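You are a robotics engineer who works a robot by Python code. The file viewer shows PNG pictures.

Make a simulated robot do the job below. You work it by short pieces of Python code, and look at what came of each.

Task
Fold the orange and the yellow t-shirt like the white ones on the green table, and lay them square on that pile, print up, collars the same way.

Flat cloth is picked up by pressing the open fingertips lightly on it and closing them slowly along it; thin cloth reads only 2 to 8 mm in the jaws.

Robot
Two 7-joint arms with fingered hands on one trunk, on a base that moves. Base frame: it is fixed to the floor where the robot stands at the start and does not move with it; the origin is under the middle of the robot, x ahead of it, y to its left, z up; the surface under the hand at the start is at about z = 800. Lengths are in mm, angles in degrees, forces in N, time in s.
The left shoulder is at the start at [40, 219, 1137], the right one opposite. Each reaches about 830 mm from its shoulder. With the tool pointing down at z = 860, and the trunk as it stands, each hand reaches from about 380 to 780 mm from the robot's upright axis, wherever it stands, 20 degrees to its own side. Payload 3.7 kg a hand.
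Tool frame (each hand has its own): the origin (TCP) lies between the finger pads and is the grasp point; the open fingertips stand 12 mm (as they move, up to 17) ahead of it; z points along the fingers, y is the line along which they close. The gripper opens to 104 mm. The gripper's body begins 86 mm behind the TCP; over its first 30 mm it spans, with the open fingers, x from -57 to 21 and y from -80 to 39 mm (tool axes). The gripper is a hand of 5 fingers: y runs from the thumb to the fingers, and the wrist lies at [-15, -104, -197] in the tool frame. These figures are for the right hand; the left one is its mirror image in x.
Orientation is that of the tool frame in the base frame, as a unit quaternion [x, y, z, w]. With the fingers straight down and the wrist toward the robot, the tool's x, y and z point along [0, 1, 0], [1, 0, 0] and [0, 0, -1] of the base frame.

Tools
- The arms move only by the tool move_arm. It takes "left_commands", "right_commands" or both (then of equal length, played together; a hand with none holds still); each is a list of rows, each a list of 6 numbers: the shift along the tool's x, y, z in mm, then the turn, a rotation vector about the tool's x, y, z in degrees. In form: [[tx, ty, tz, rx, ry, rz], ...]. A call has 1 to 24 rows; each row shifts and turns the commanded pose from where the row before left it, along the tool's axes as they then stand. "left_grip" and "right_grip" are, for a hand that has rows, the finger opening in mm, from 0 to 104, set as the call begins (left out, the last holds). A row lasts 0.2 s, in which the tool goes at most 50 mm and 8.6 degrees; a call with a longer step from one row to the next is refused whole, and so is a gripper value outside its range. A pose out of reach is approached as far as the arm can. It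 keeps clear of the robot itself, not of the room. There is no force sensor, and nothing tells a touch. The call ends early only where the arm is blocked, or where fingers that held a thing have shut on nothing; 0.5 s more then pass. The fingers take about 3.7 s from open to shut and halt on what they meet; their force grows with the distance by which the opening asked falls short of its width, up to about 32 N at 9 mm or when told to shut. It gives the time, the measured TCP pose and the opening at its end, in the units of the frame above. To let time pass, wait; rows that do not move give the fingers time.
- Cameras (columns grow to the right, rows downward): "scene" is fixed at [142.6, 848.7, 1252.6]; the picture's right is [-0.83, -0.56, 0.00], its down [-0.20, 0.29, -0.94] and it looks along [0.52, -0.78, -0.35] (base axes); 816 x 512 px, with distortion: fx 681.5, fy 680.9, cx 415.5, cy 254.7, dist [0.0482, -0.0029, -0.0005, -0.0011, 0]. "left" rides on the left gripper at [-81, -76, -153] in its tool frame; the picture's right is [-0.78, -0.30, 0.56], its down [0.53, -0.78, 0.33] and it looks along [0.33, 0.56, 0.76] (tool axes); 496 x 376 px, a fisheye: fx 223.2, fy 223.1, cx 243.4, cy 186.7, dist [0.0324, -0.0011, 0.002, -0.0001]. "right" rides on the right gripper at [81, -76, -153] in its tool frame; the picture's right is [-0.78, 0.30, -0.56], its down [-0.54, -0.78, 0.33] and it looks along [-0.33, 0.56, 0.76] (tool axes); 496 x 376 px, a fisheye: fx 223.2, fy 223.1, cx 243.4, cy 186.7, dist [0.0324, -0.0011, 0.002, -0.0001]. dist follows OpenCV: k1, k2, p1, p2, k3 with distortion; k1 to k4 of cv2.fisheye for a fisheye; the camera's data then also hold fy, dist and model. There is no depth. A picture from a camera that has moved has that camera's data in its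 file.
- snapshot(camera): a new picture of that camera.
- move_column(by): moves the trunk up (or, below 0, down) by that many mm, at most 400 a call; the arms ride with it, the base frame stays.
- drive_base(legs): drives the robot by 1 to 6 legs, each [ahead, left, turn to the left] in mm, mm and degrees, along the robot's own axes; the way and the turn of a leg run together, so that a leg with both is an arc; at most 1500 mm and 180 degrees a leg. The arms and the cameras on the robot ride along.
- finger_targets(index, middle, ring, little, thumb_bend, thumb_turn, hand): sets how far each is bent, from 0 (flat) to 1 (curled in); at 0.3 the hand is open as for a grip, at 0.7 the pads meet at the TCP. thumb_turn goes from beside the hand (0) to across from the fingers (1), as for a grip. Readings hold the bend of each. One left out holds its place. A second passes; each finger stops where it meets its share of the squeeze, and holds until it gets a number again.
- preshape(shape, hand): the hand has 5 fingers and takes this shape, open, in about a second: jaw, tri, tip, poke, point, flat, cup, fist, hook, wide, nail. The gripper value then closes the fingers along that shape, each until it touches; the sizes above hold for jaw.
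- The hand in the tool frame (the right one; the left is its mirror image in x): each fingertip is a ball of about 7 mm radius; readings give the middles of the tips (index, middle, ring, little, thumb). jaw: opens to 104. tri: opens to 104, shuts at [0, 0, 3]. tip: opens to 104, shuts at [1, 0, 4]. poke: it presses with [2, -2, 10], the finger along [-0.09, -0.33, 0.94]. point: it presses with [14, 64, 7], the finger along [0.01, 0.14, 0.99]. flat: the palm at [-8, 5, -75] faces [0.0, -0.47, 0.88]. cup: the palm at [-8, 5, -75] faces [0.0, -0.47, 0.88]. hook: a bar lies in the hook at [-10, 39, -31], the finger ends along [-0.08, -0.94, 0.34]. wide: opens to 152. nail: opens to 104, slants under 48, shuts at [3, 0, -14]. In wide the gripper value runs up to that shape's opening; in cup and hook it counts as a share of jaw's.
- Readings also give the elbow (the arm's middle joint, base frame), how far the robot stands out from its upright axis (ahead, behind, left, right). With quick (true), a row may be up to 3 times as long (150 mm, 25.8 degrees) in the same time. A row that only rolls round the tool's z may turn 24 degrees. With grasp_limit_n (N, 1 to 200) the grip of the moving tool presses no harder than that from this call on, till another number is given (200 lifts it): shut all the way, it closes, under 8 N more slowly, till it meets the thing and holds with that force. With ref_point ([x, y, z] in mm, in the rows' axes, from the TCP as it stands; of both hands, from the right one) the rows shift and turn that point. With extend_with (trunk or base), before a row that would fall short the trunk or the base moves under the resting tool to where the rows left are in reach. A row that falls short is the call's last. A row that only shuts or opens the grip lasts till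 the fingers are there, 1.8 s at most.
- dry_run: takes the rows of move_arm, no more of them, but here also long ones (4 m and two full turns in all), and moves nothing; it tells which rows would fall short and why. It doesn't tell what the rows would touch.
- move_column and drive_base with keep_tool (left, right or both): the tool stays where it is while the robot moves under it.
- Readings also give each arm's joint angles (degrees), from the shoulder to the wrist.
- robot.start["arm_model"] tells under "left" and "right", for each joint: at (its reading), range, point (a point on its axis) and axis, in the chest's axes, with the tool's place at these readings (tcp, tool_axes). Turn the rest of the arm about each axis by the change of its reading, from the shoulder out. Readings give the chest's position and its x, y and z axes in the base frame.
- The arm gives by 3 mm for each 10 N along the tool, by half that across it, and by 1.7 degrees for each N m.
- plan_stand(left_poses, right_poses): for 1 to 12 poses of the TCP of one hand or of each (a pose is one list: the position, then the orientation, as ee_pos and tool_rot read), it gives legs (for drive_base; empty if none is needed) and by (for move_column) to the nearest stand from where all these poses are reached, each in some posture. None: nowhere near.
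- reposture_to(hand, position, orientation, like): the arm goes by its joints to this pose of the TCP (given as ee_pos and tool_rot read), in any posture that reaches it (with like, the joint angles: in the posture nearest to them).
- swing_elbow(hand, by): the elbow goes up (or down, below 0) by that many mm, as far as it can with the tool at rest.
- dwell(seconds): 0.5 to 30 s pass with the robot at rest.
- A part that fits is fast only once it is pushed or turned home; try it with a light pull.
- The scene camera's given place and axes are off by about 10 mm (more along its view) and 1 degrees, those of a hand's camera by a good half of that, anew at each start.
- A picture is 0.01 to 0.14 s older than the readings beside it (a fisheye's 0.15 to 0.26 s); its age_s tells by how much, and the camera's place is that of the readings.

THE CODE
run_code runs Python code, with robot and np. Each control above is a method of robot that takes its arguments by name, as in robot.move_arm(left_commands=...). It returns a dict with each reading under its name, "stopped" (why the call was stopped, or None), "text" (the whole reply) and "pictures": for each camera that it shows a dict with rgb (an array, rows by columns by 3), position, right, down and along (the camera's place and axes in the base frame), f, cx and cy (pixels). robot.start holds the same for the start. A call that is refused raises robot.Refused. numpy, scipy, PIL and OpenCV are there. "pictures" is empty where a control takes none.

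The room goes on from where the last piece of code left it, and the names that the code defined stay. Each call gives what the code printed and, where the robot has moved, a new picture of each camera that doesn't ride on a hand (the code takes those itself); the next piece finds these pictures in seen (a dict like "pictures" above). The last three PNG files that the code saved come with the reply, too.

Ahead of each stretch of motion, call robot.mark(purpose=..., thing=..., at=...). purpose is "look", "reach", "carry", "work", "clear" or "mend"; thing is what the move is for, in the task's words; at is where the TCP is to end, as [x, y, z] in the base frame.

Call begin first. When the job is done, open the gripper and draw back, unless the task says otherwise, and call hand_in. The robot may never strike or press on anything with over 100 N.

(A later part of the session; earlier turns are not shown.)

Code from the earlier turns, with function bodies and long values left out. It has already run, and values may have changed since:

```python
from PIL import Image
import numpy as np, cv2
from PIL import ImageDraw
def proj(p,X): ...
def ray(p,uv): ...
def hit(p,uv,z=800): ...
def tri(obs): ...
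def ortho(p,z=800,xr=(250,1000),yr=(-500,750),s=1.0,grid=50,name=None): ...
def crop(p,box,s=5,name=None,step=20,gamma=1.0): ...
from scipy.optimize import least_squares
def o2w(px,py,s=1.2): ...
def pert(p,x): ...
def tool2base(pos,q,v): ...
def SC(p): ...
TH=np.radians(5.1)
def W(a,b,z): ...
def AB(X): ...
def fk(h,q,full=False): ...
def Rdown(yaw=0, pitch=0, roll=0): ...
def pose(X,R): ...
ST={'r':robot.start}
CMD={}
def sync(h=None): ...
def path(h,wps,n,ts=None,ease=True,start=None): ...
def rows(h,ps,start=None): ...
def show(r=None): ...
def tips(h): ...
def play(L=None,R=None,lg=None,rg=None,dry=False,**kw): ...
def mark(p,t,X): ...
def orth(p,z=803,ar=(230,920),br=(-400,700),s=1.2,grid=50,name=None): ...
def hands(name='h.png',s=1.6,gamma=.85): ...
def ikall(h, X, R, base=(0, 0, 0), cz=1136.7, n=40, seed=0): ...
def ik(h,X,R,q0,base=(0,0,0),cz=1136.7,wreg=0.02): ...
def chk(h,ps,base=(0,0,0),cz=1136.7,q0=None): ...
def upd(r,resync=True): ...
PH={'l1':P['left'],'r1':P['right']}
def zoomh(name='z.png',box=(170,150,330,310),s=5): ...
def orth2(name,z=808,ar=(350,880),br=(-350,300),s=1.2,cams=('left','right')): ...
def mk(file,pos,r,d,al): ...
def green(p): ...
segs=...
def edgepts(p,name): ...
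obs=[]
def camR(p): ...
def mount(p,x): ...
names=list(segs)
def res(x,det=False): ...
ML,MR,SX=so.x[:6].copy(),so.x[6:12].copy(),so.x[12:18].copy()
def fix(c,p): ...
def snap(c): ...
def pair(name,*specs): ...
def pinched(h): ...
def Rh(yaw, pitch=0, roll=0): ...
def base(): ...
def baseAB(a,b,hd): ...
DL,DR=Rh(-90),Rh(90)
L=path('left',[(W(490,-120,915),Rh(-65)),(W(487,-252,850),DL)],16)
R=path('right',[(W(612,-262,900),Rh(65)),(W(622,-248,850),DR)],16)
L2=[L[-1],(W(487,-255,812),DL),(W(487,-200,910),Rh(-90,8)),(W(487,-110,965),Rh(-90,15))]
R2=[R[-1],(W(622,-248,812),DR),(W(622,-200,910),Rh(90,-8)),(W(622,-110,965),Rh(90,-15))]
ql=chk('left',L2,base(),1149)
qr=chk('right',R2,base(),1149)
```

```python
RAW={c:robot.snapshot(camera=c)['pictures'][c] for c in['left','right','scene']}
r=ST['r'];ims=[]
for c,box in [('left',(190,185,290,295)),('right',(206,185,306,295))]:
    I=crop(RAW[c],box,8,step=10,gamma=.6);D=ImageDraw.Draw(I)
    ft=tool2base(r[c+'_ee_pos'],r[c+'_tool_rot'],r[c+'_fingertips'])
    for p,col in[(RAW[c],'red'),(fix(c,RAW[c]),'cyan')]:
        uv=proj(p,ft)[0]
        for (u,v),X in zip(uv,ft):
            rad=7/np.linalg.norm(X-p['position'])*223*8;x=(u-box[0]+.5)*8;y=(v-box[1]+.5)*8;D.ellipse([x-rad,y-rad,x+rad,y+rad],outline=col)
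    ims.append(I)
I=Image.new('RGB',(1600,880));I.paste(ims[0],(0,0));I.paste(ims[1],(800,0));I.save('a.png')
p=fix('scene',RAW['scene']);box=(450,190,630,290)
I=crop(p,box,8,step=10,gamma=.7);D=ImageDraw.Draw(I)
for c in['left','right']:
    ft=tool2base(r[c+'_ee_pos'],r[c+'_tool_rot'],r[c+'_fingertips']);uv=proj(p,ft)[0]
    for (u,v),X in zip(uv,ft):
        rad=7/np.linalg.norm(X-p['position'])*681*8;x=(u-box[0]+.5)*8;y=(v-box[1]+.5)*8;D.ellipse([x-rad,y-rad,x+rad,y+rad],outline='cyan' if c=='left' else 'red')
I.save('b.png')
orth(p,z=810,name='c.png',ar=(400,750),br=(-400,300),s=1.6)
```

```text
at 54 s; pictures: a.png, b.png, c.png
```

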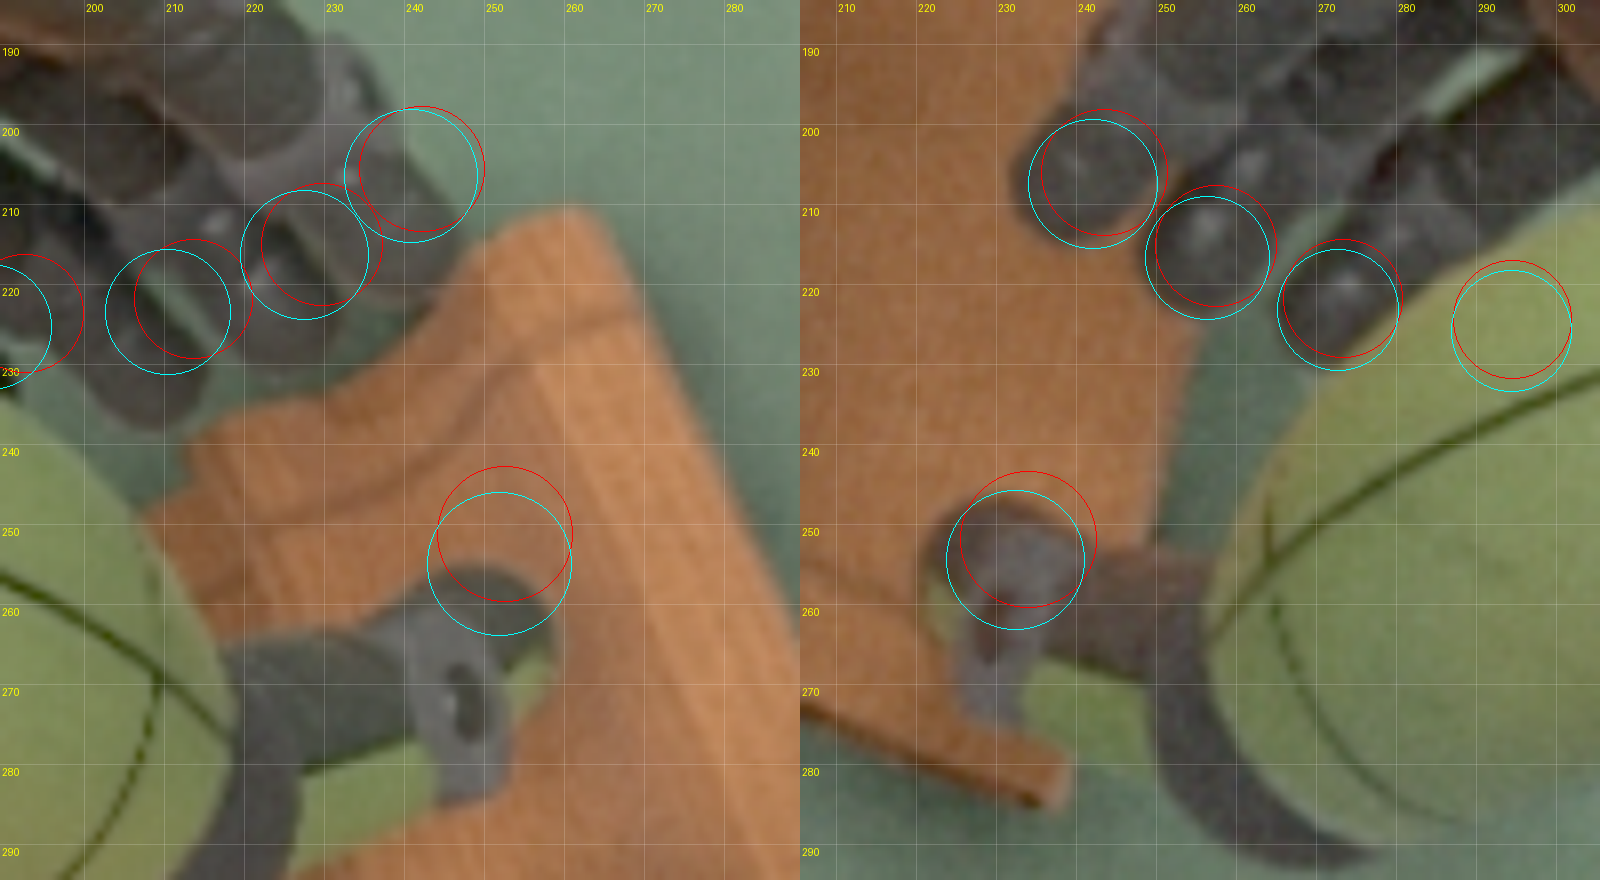

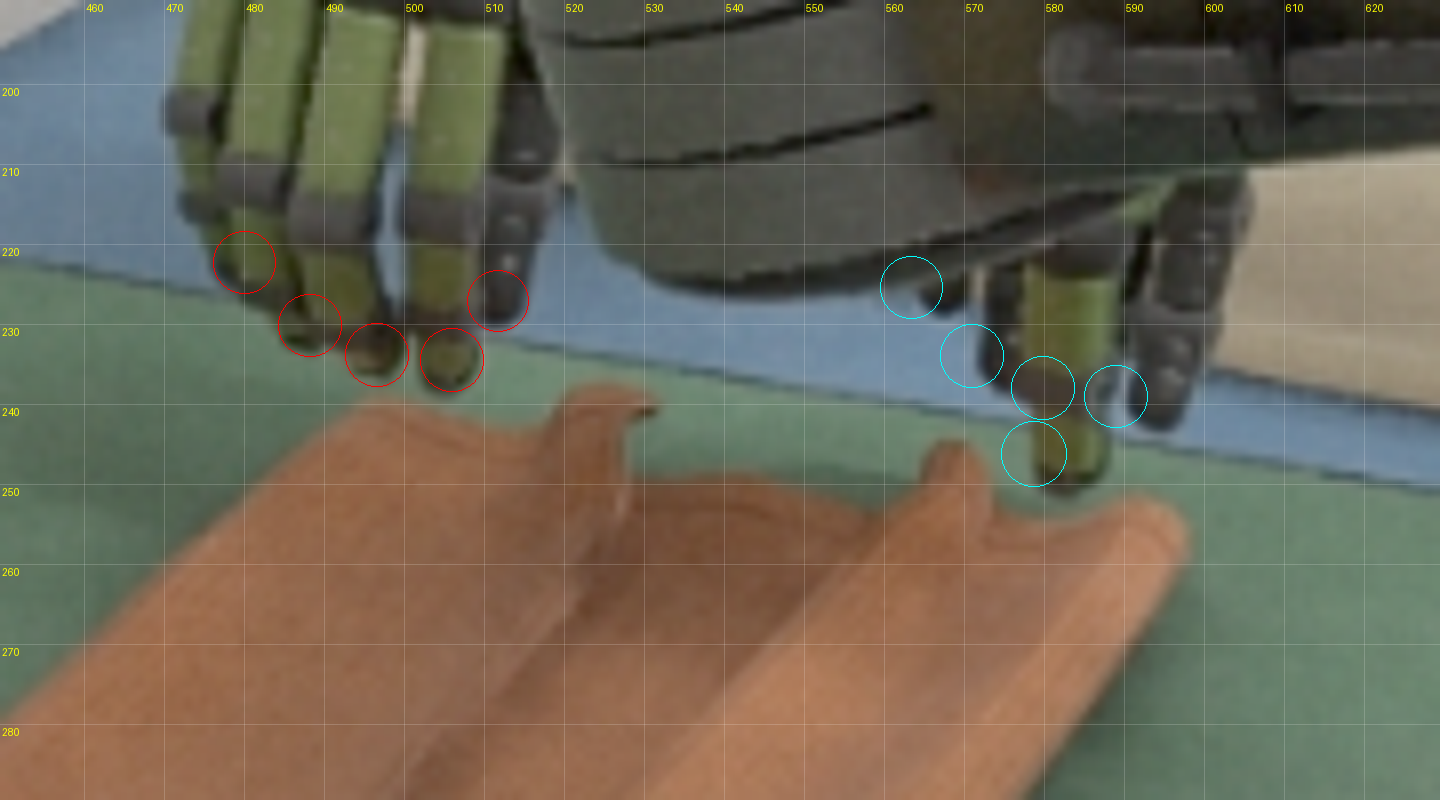

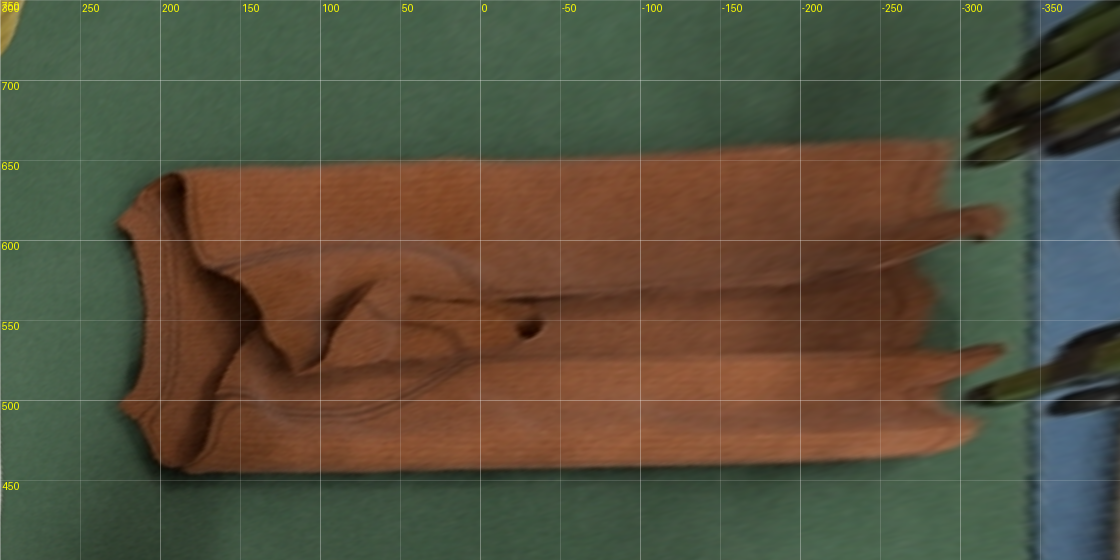

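```python
PH['l4']=RAW['left'];PH['r4']=RAW['right']
FT={'l4':(tool2base(r['left_ee_pos'],r['left_tool_rot'],r['left_fingertips'])[[0,1,2,4]],np.array([(237.5,215),(224,224.5),(208,231),(249.5,264)])),
    'r4':(tool2base(r['right_ee_pos'],r['right_tool_rot'],r['right_fingertips'])[[0,1,2,4]],np.array([(239.5,207.5),(255,217),(272,223),(229.5,256)]))}
segs['blue']=((275,-359),(875,-359))
obs=[o for o in obs if o[1]!='blue']
for v,p in PH.items():
    q=fix('scene' if v=='s0' else 'left' if v[0]=='l' else 'right',p)
    for nm in (['wall','front','blue'] if v in('l4','r4') else ['blue']):
        e=edgepts(q,nm)
        if len(e)>=3: obs.append((v,nm,e))
rays=[np.array([camR(PH[v]).T@ray(PH[v],u) for u in e]) for v,n,e in obs]
views=list(PH)
def res(x,det=False):
    ml,mr,sx=x[:6],x[6:12],x[12:18];zs=x[18];ln=x[19:19+2*len(names)].reshape(-1,2);pv=x[19+2*len(names):].reshape(-1,6)
    r=[ml[:3]/6,ml[3:]/.7,mr[:3]/6,mr[3:]/.7,sx[:3]/10,sx[3:]/1,[(zs-806)/3],pv[:,:3].ravel()/3,pv[:,3:].ravel()/.25,ln.ravel()/30]
    for v,(X,uv) in FT.items():
        d=proj(mount(PH[v],ml if v[0]=='l' else mr),X)[0]-uv;r.append(d.ravel()/.7)
        if det:print(v,d.round(1).tolist())
    for (v,n,e),ry in zip(obs,rays):
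        q=pert(PH[v],sx) if v=='s0' else pert(mount(PH[v],ml if v[0]=='l' else mr),pv[views.index(v)])
        A,B=np.array(segs[n],float);t=(B-A)/np.linalg.norm(B-A);nr=np.array([-t[1],t[0]]);o=ln[names.index(n)]
        z=800.5 if n in('wall','front','blue') else zs
        c=q['position']
        N=np.cross(W(*(A+nr*o[0]),z)-c,W(*(B+nr*o[1]),z)-c);N/=np.linalg.norm(N)
        d=(ry@camR(q).T)@N*q['f'];d=np.clip(d,np.median(d)-1.5,np.median(d)+1.5);r.append(d/np.sqrt(len(d))*3)
        if det and abs(np.median(d))>.5:print(v,n,np.median(d).round(1),d.std().round(1),end=' | ')
    return np.concatenate(r)
x0=np.r_[ML,MR,SX,806,np.zeros(2*len(names)+6*len(views))]
so=least_squares(res,x0,max_nfev=25);res(so.x,True)
np.set_printoptions(suppress=True)
print();print(so.x[:19].round(2));print(dict(zip(names,so.x[19:19+2*len(names)].reshape(-1,2).round(1).tolist())));print(dict(zip(views,so.x[19+2*len(names):].reshape(-1,6).round(1).tolist())))
ML,MR,SX=so.x[:6].copy(),so.x[6:12].copy(),so.x[12:18].copy()
for c in['scene','left','right']:snap(c)
orth2('a.png',z=814,ar=(400,720),br=(-350,-100),s=3)
```

```text
l4 [[0.3, -0.3], [0.6, -0.1], [-0.2, 0.5], [-0.6, -0.3]]
r4 [[0.3, 0.0], [-0.4, -0.1], [-0.7, 0.4], [0.6, -0.2]]

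[  2.07  -5.38  11.97   0.38   0.53   0.22   3.72  -0.17   8.64   0.07
  -0.07   0.82  -9.15  -5.99  -3.96   1.09  -0.13   0.13 806.68]
{'wall': [-1.3, -9.6], 'front': [-5.2, -7.4], 'blue': [-12.3, -14.7], 'far': [-1.9, -3.3], 'near': [-3.7, -4.0], 'hem': [-0.7, -1.3], 'sFo': [10.2, 5.4], 'sFt': [-0.2, -0.4], 'sNo': [0.7, -0.3], 'sNt': [0.5, -3.1]}
{'l1': [1.4, 0.0, -2.1, 0.1, -0.1, -0.2], 'r1': [0.2, -0.3, -0.8, 0.1, -0.1, -0.0], 'l2': [-1.5, 1.5, 1.0, -0.1, 0.2, 0.2], 'r2': [2.5, 0.7, -0.7, 0.1, 0.1, 0.0], 'l3': [-0.7, -0.1, -0.9, 0.0, 0.1, -0.0], 'r3': [-0.2, 0.3, -0.5, -0.0, 0.0, 0.0], 'l0': [-0.1, -0.3, 0.9, 0.0, -0.1, -0.1], 'r0': [-2.7, -0.8, 2.6, 0.0, 0.2, -0.0], 's0': [-0.0, -0.0, 0.0, -0.0, -0.0, -0.0], 'l4': [0.0, -0.2, 0.2, -0.0, -0.0, -0.0], 'r4': [1.3, 0.1, 2.2, 0.2, -0.1, -0.1]}
at 54 s; pictures: a.png
```

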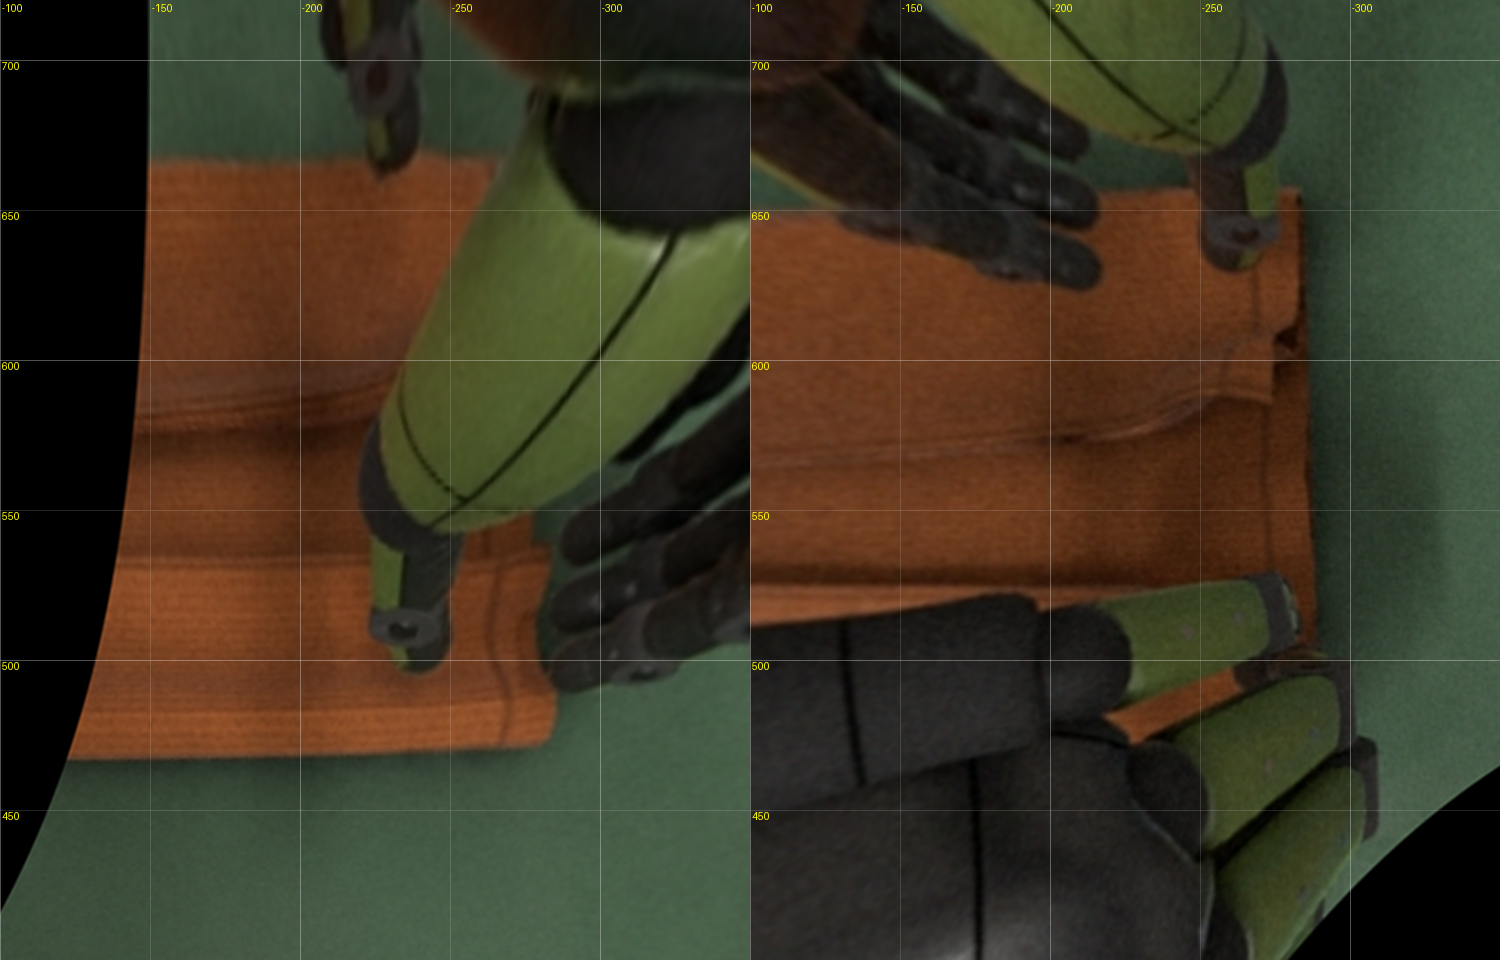

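```python
L=path('left',[(W(496,-252,828),DL),(W(496,-252,810),DL)],6,ts=[.6,1])
R=path('right',[(W(626,-253,828),DR),(W(626,-253,809),DR)],6,ts=[.6,1])
play(L,R)
tips('left');tips('right')
zoomh()
```

```text
t 56.1 stopped: None base [87.3, 13.5, 4.9] chest [88.8, 11.9, 1148.6] out [600.0, 350.0, 280.0, 490.0]
left [ 496.3 -253.4  815.5] err [ 0.3 -1.4  5.5] rot err [-0.4 -0.2  0.1] w 27.2 q [68.2, -13.8, -86.7, 60.0, 79.6, -50.9, -20.8] elb [ 411.1  129.  1037. ]
right [ 627.1 -253.   813.5] err [ 1.1 -0.   4.5] rot err [ 0.  -0.2  0.1] w 26.8 q [62.6, 41.4, -64.2, 59.7, 105.6, -77.7, -81.2] elb [ 353.8 -410.2 1042. ]
left tool [[-6.4, 20.3, 4.0], [11.4, 19.3, 4.6], [26.8, 21.1, -0.2], [42.2, 24.3, -12.5], [0.0, -22.1, 3.2]] bend [0.6, 0.6, 0.6, 0.59, 0.59, 1.0]
   ab [[490.0, -273.8, 811.6], [507.8, -272.7, 811.1], [523.2, -274.5, 816.0], [538.5, -277.6, 828.4], [496.3, -231.4, 812.1]]
right tool [[6.1, 20.2, 3.5], [-11.2, 20.9, 4.9], [-27.2, 21.5, 0.3], [-42.5, 23.5, -12.6], [0.1, -21.7, 3.5]] bend [0.6, 0.6, 0.6, 0.6, 0.59, 1.0]
   ab [[621.0, -232.9, 810.0], [638.3, -232.1, 808.6], [654.3, -231.5, 813.3], [669.5, -229.5, 826.3], [627.0, -274.7, 810.0]]
at 56 s; pictures: scene, z.png
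```

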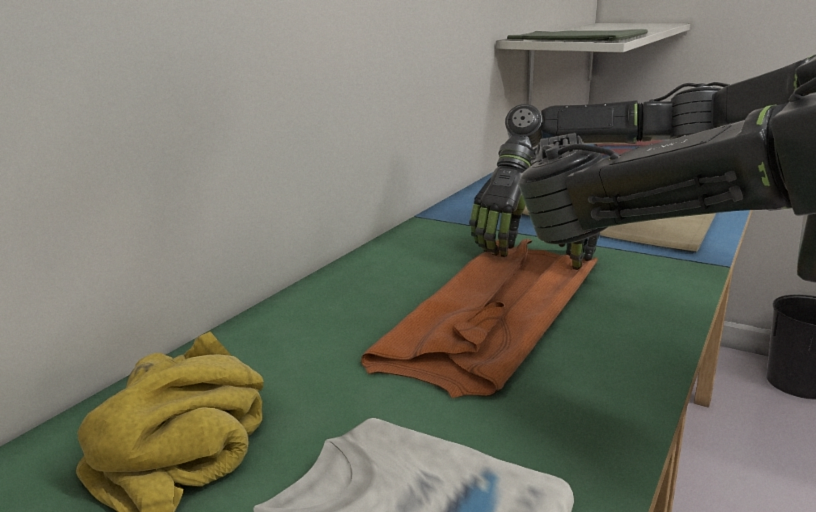

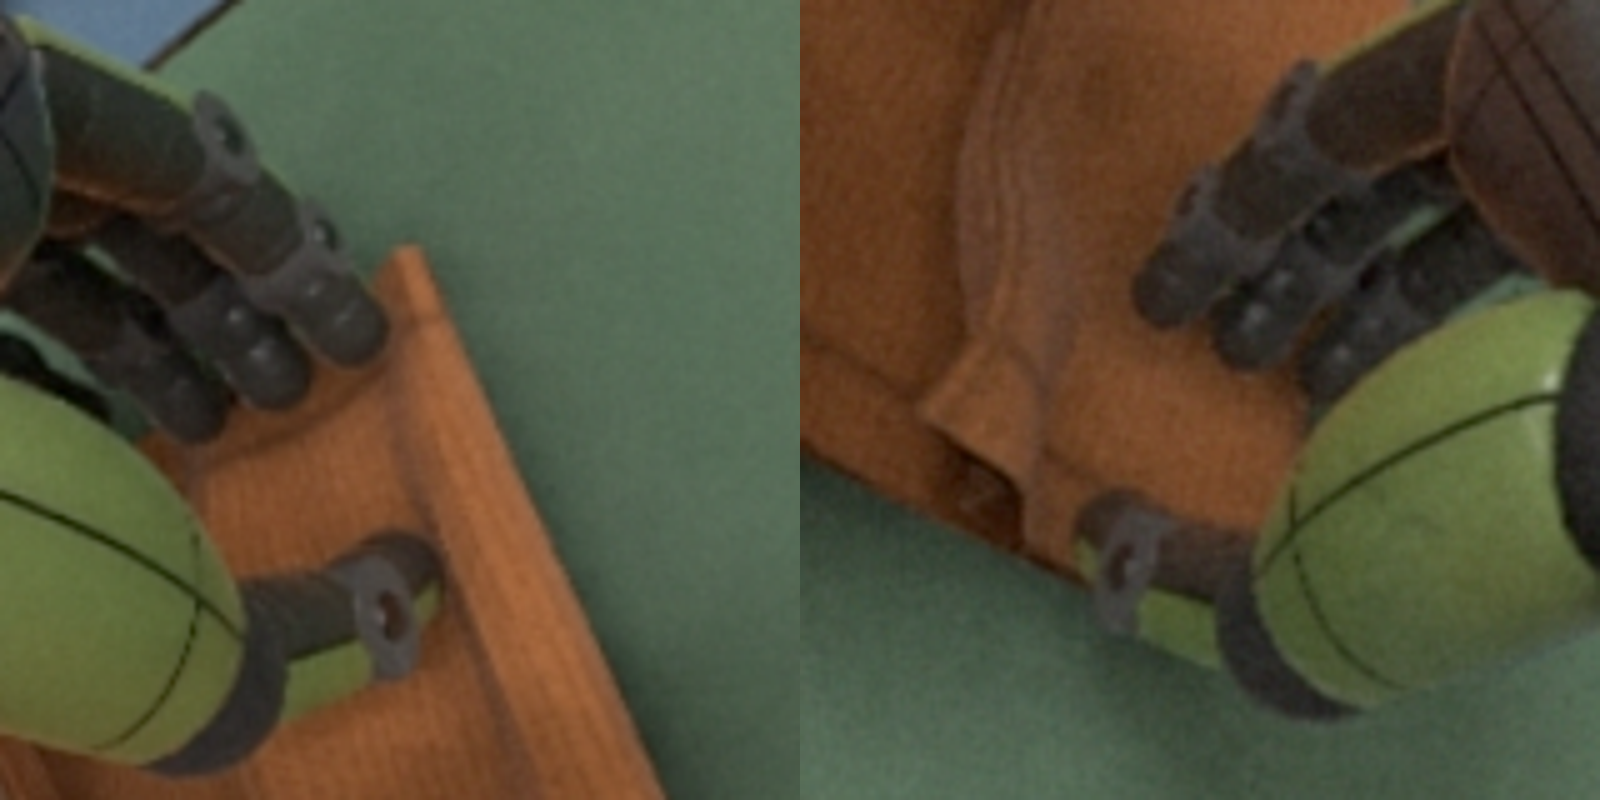

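```python
mark('work','orange t-shirt, fold the hem up to the collar',W(485,175,845))
L=path('left',[(W(496,-250,811),DL),(W(496,-240,811),DL)],5,ts=[.2,1],ease=False);L+=[L[-1]]*2
R=path('right',[(W(626,-237,809.5),DR)],5,ease=False);R+=[R[-1]]*2
play(L,R,lg=0,rg=0,grasp_limit_n=10)
zoomh();print(pinched('left'),pinched('right'))
if min(pinched('left')+pinched('right'))>9:
    L=path('left',[(W(496,-232,845),Rh(-90,2)),(W(495,-190,905),Rh(-90,8)),(W(493,-115,958),Rh(-90,15))],11)
    R=path('right',[(W(626,-229,845),Rh(90,-2)),(W(625,-188,905),Rh(90,-8)),(W(623,-113,958),Rh(90,-15))],11)
    play(L,R)
hands('h.png')
```

```text
t 58.0 stopped: None base [87.3, 13.5, 4.9] chest [89.1, 11.8, 1148.5] out [600.0, 350.0, 280.0, 480.0]
left [ 496.  -242.1  816.4] err [ 0.  -2.1  5.4] rot err [-0.4 -0.2 -0.1] w 0.0 q [68.2, -11.3, -86.6, 63.4, 79.1, -51.2, -19.7] elb [ 414.1  142.7 1036. ]
right [ 627.9 -237.2  813.8] err [ 1.9 -0.2  4.3] rot err [-0.1 -0.3  0.1] w 0.0 q [62.5, 40.5, -64.3, 61.4, 104.7, -76.6, -78.8] elb [ 356.3 -406.2 1039.8]
(np.float64(15.3), np.float64(13.200000000000001)) (np.float64(14.7), np.float64(17.0))
t 60.7 stopped: None base [87.3, 13.5, 4.9] chest [91.6, 13.2, 1149.0] out [600.0, 350.0, 370.0, 430.0]
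left [ 493.3 -114.3  958.4] err [0.3 0.7 0.4] rot err [-0.2  0.1 -0. ] w 0.0 q [74.1, 20.2, -75.5, 100.7, 89.6, -50.4, -16.1] elb [ 423.5  315.5 1071.2]
right [ 623.5 -112.3  957.9] err [ 0.5  0.7 -0.1] rot err [ 0.   0.1 -0.1] w 0.0 q [82.1, 27.9, -70.8, 74.4, 94.4, -87.2, -44.6] elb [ 414.9 -346.2 1115.9]
at 61 s; pictures: scene, z.png, h.png
```

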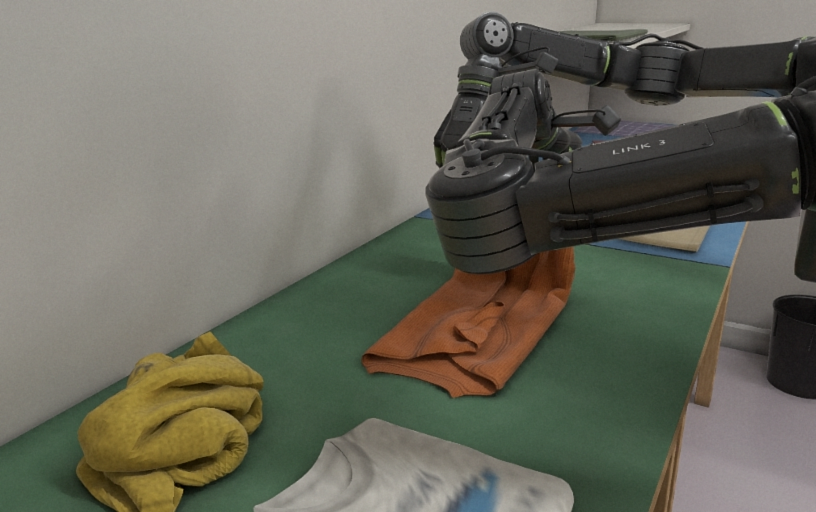

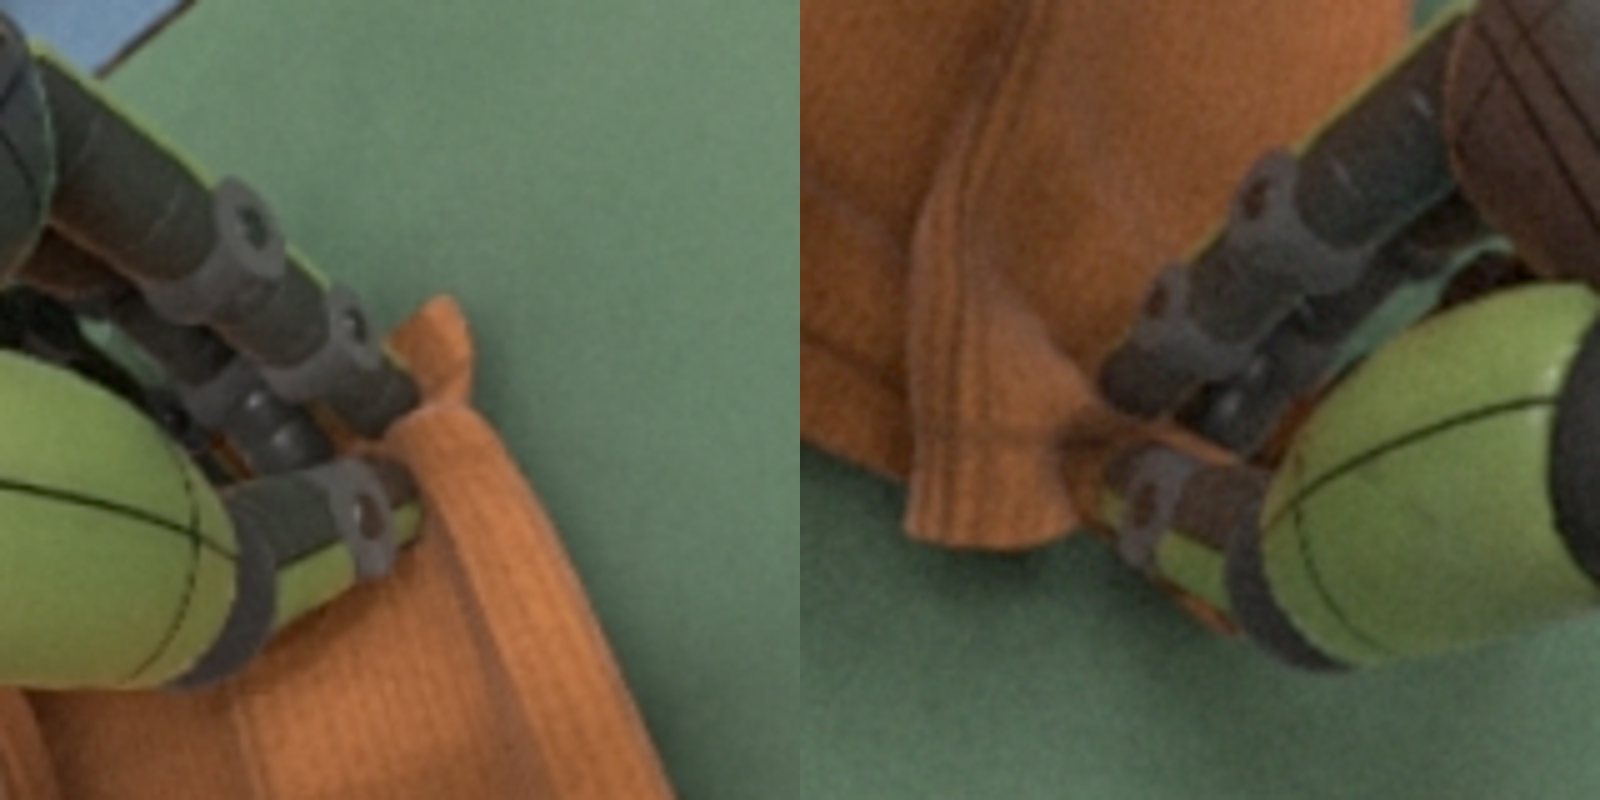

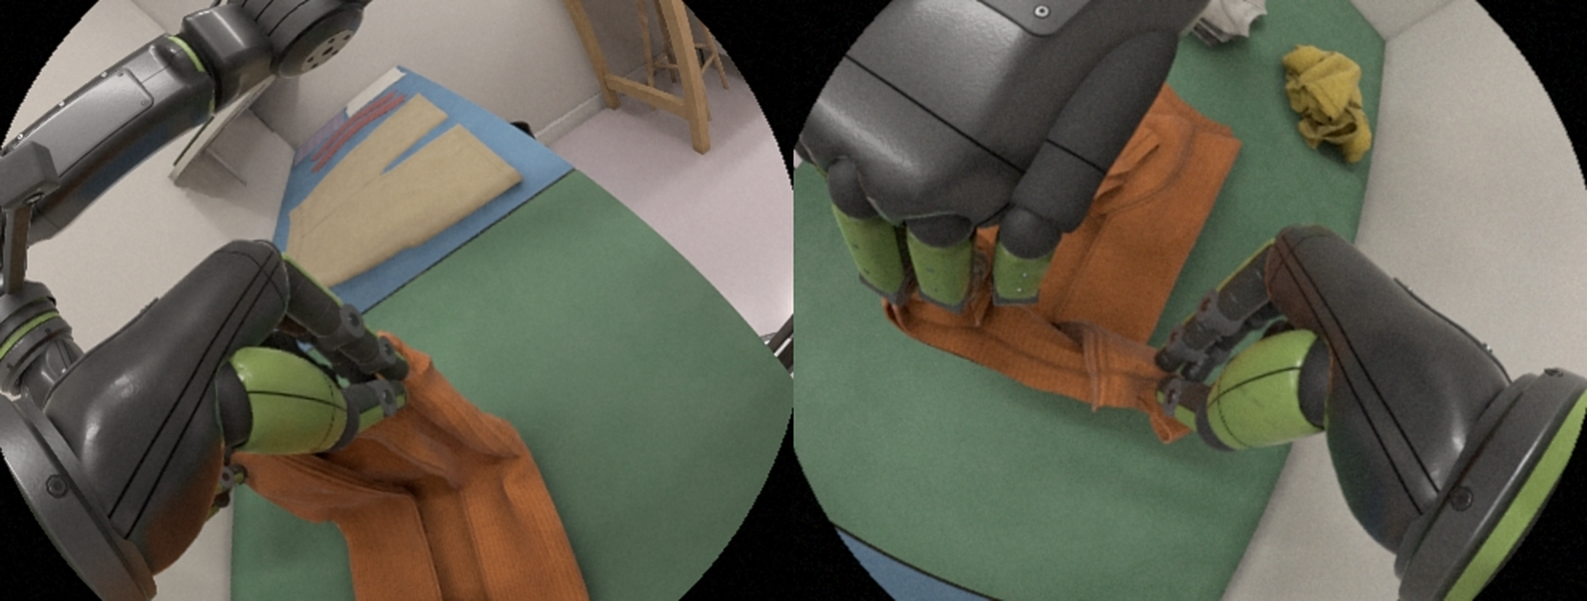

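```python
r=robot.drive_base(legs=[[0,170,0]]);upd(r)
hands('h.png')
L=path('left',[(W(487,115,915),Rh(-90,25)),(W(485,165,856),Rh(-90,32))],8)
R=path('right',[(W(617,117,915),Rh(90,-25)),(W(615,167,856),Rh(90,-32))],8)
play(L,R,dry=True)
print(AB(np.array(list(base()[:2])+[0])))
```

```text
t 63.0 stopped: None base [72.4, 181.9, 4.9] chest [76.4, 183.8, 1148.9] out [600.0, 350.0, 370.0, 430.0]
left [493.7  55.3 958.4] err [0. 0. 0.] rot err [0. 0. 0.] w 0.0 q [74.2, 20.1, -75.6, 100.6, 89.6, -50.4, -16.1] elb [ 424.5  484.3 1070.9]
right [623.7  57.6 958. ] err [0. 0. 0.] rot err [0. 0. 0.] w 0.0 q [82.0, 27.9, -70.7, 74.4, 94.4, -87.2, -44.6] elb [ 414.8 -176.6 1116. ]
left_commands 8 max step 23.4 3.1
right_commands 8 max step 23.3 3.2
every row is in reach
left fingertips at the last pose, as now bent (base frame): [[462.0, 199.0, 854.0], [479.0, 203.0, 854.0], [495.0, 209.0, 856.0], [510.0, 215.0, 867.0], [467.0, 210.0, 849.0]]
right fingertips at the last pose, as now bent (base frame): [[591.0, 220.0, 851.0], [608.0, 222.0, 851.0], [624.0, 221.0, 856.0], [639.0, 232.0, 865.0], [599.0, 209.0, 859.0]]
[ 88.3 174.7   0. ]
at 63 s; pictures: scene, h.png
```

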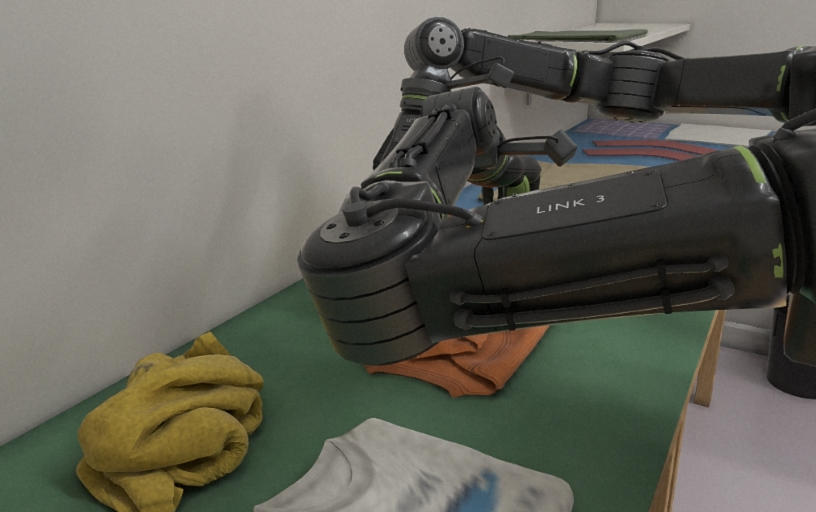

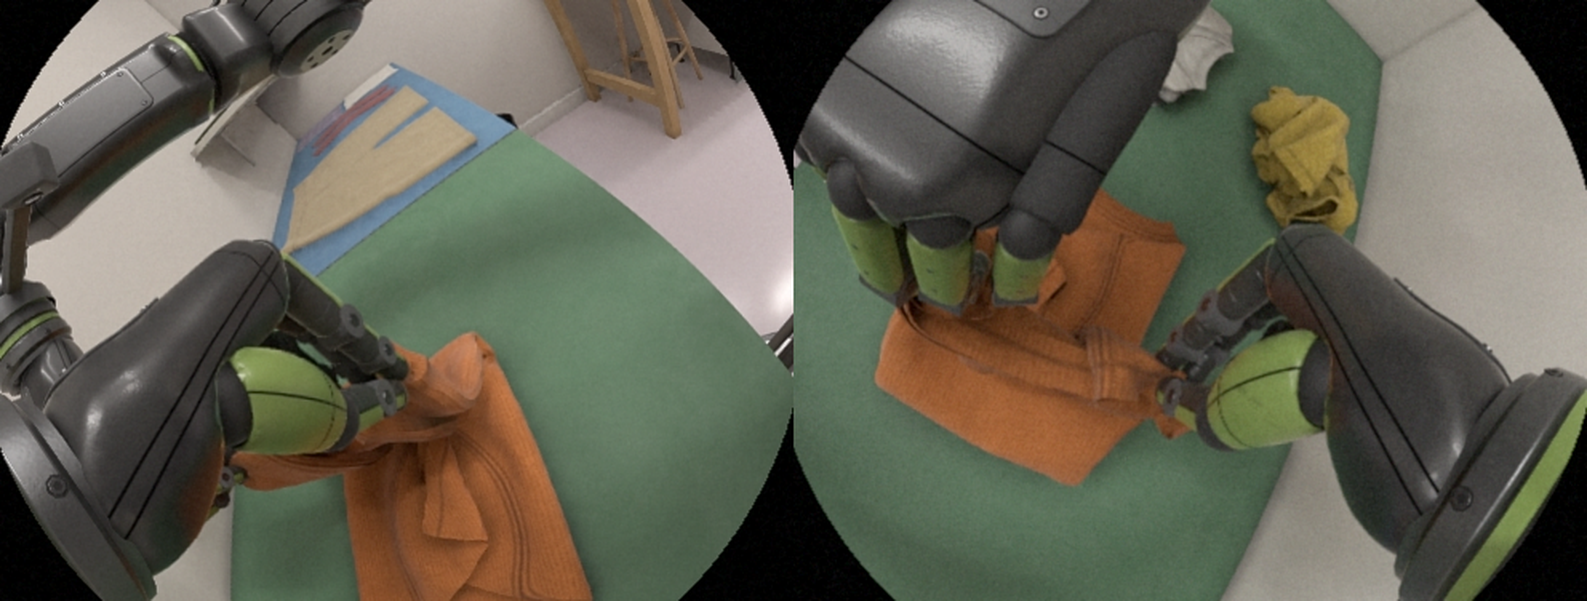

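```python
play(L,R)
hands('h.png')
snap('scene')
orth2('a.png',z=820,ar=(400,720),br=(-150,300),s=1.7)
```

```text
t 65.7 stopped: None base [72.4, 181.9, 4.8] chest [75.9, 184.3, 1149.3] out [590.0, 350.0, 480.0, 290.0]
left [484.5 164.1 855.8] err [-0.5 -0.9 -0.2] rot err [ 0.2  0.2 -0.2] w 0.0 q [44.8, 40.4, -64.3, 103.1, 111.8, -40.9, -61.7] elb [315.3 586.2 977.1]
right [614.5 166.5 855.7] err [-0.5 -0.5 -0.3] rot err [-0.1 -0.1 -0.1] w 0.0 q [78.4, 3.6, -83.0, 58.9, 79.5, -85.1, -35.6] elb [ 439.7  -45.2 1089.1]
at 66 s; pictures: scene, h.png, a.png
```

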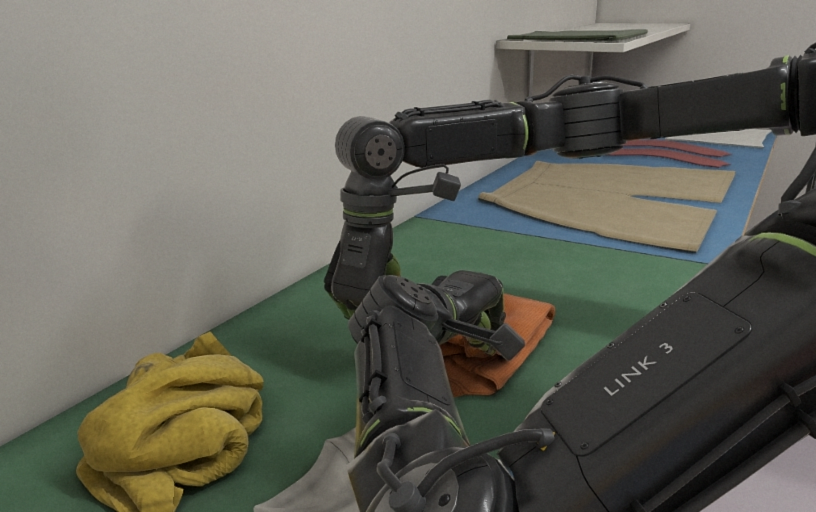

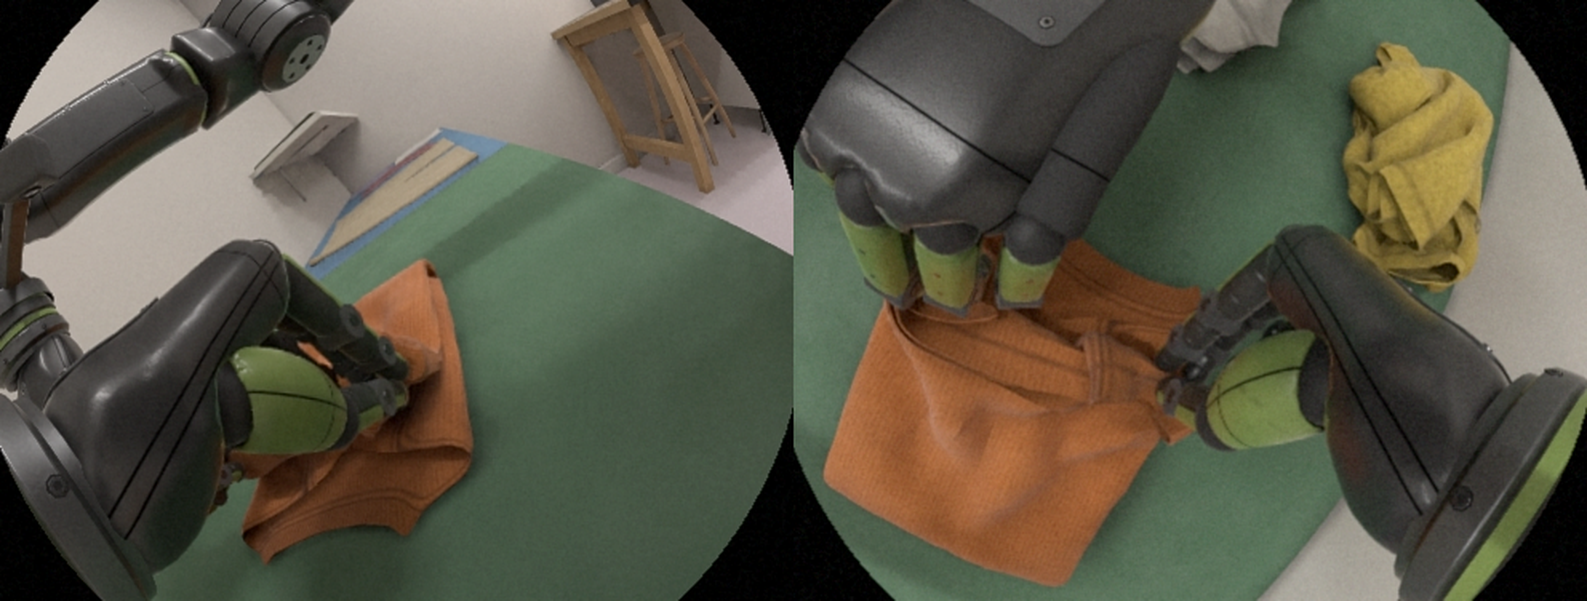

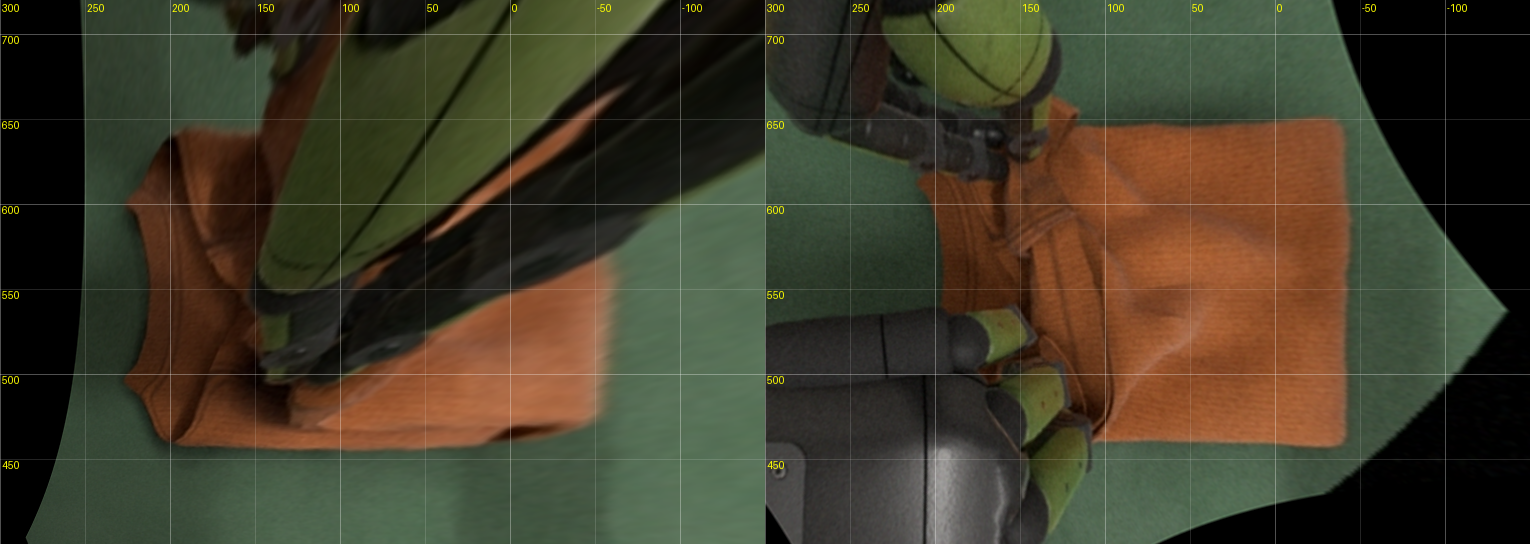

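```python
L=path('left',[(W(484,190,846),Rh(-90,35))],4)
R=path('right',[(W(614,192,846),Rh(90,-36))],4)
play(L,R)
snap('right');snap('left');orth2('a.png',z=820,ar=(400,720),br=(-150,300),s=1.7)
mark('clear','orange t-shirt, hem',W(480,235,930))
L=[CMD['left']]*3+path('left',[(W(484,214,860),Rh(-90,32)),(W(480,235,930),Rh(-90,8))],8)
R=[CMD['right']]*3+path('right',[(W(614,214,860),Rh(90,-33)),(W(618,215,930),Rh(90,-8))],8)
play(L,R,lg=38,rg=38)
hands('h.png')
snap('scene')
orth2('b.png',z=822,ar=(400,720),br=(-150,300),s=1.7)
```

```text
t 67.1 stopped: None base [72.4, 181.9, 4.8] chest [76.0, 184.6, 1149.5] out [590.0, 350.0, 500.0, 280.0]
left [483.4 188.6 846.2] err [-0.6 -1.4  0.2] rot err [ 0.1 -0.1 -0.1] w 0.0 q [38.9, 42.7, -59.2, 101.4, 118.4, -43.8, -71.7] elb [293.2 596.2 966. ]
right [614.2 191.7 846. ] err [ 0.2 -0.3  0. ] rot err [ 0.2 -0.  -0. ] w 0.0 q [78.4, -4.1, -84.8, 50.0, 77.9, -86.0, -36.4] elb [ 437.5   -2.8 1088.1]
t 70.7 stopped: None base [72.4, 181.9, 4.8] chest [76.3, 184.4, 1148.4] out [600.0, 350.0, 510.0, 330.0]
left [480.  234.2 930.4] err [ 0.  -0.8  0.4] rot err [-0.2  0.1 -0.1] w 36.7 q [67.2, 47.2, -68.7, 114.3, 99.1, -59.8, -30.7] elb [ 344.9  613.8 1066.9]
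right [618.1 214.7 930. ] err [ 0.1 -0.3  0. ] rot err [-0.  -0.1 -0.2] w 37.8 q [78.2, 9.7, -70.1, 66.2, 89.3, -77.8, -37.7] elb [ 438.7  -79.3 1090.9]
at 71 s; pictures: scene, a.png, h.png, b.png
```

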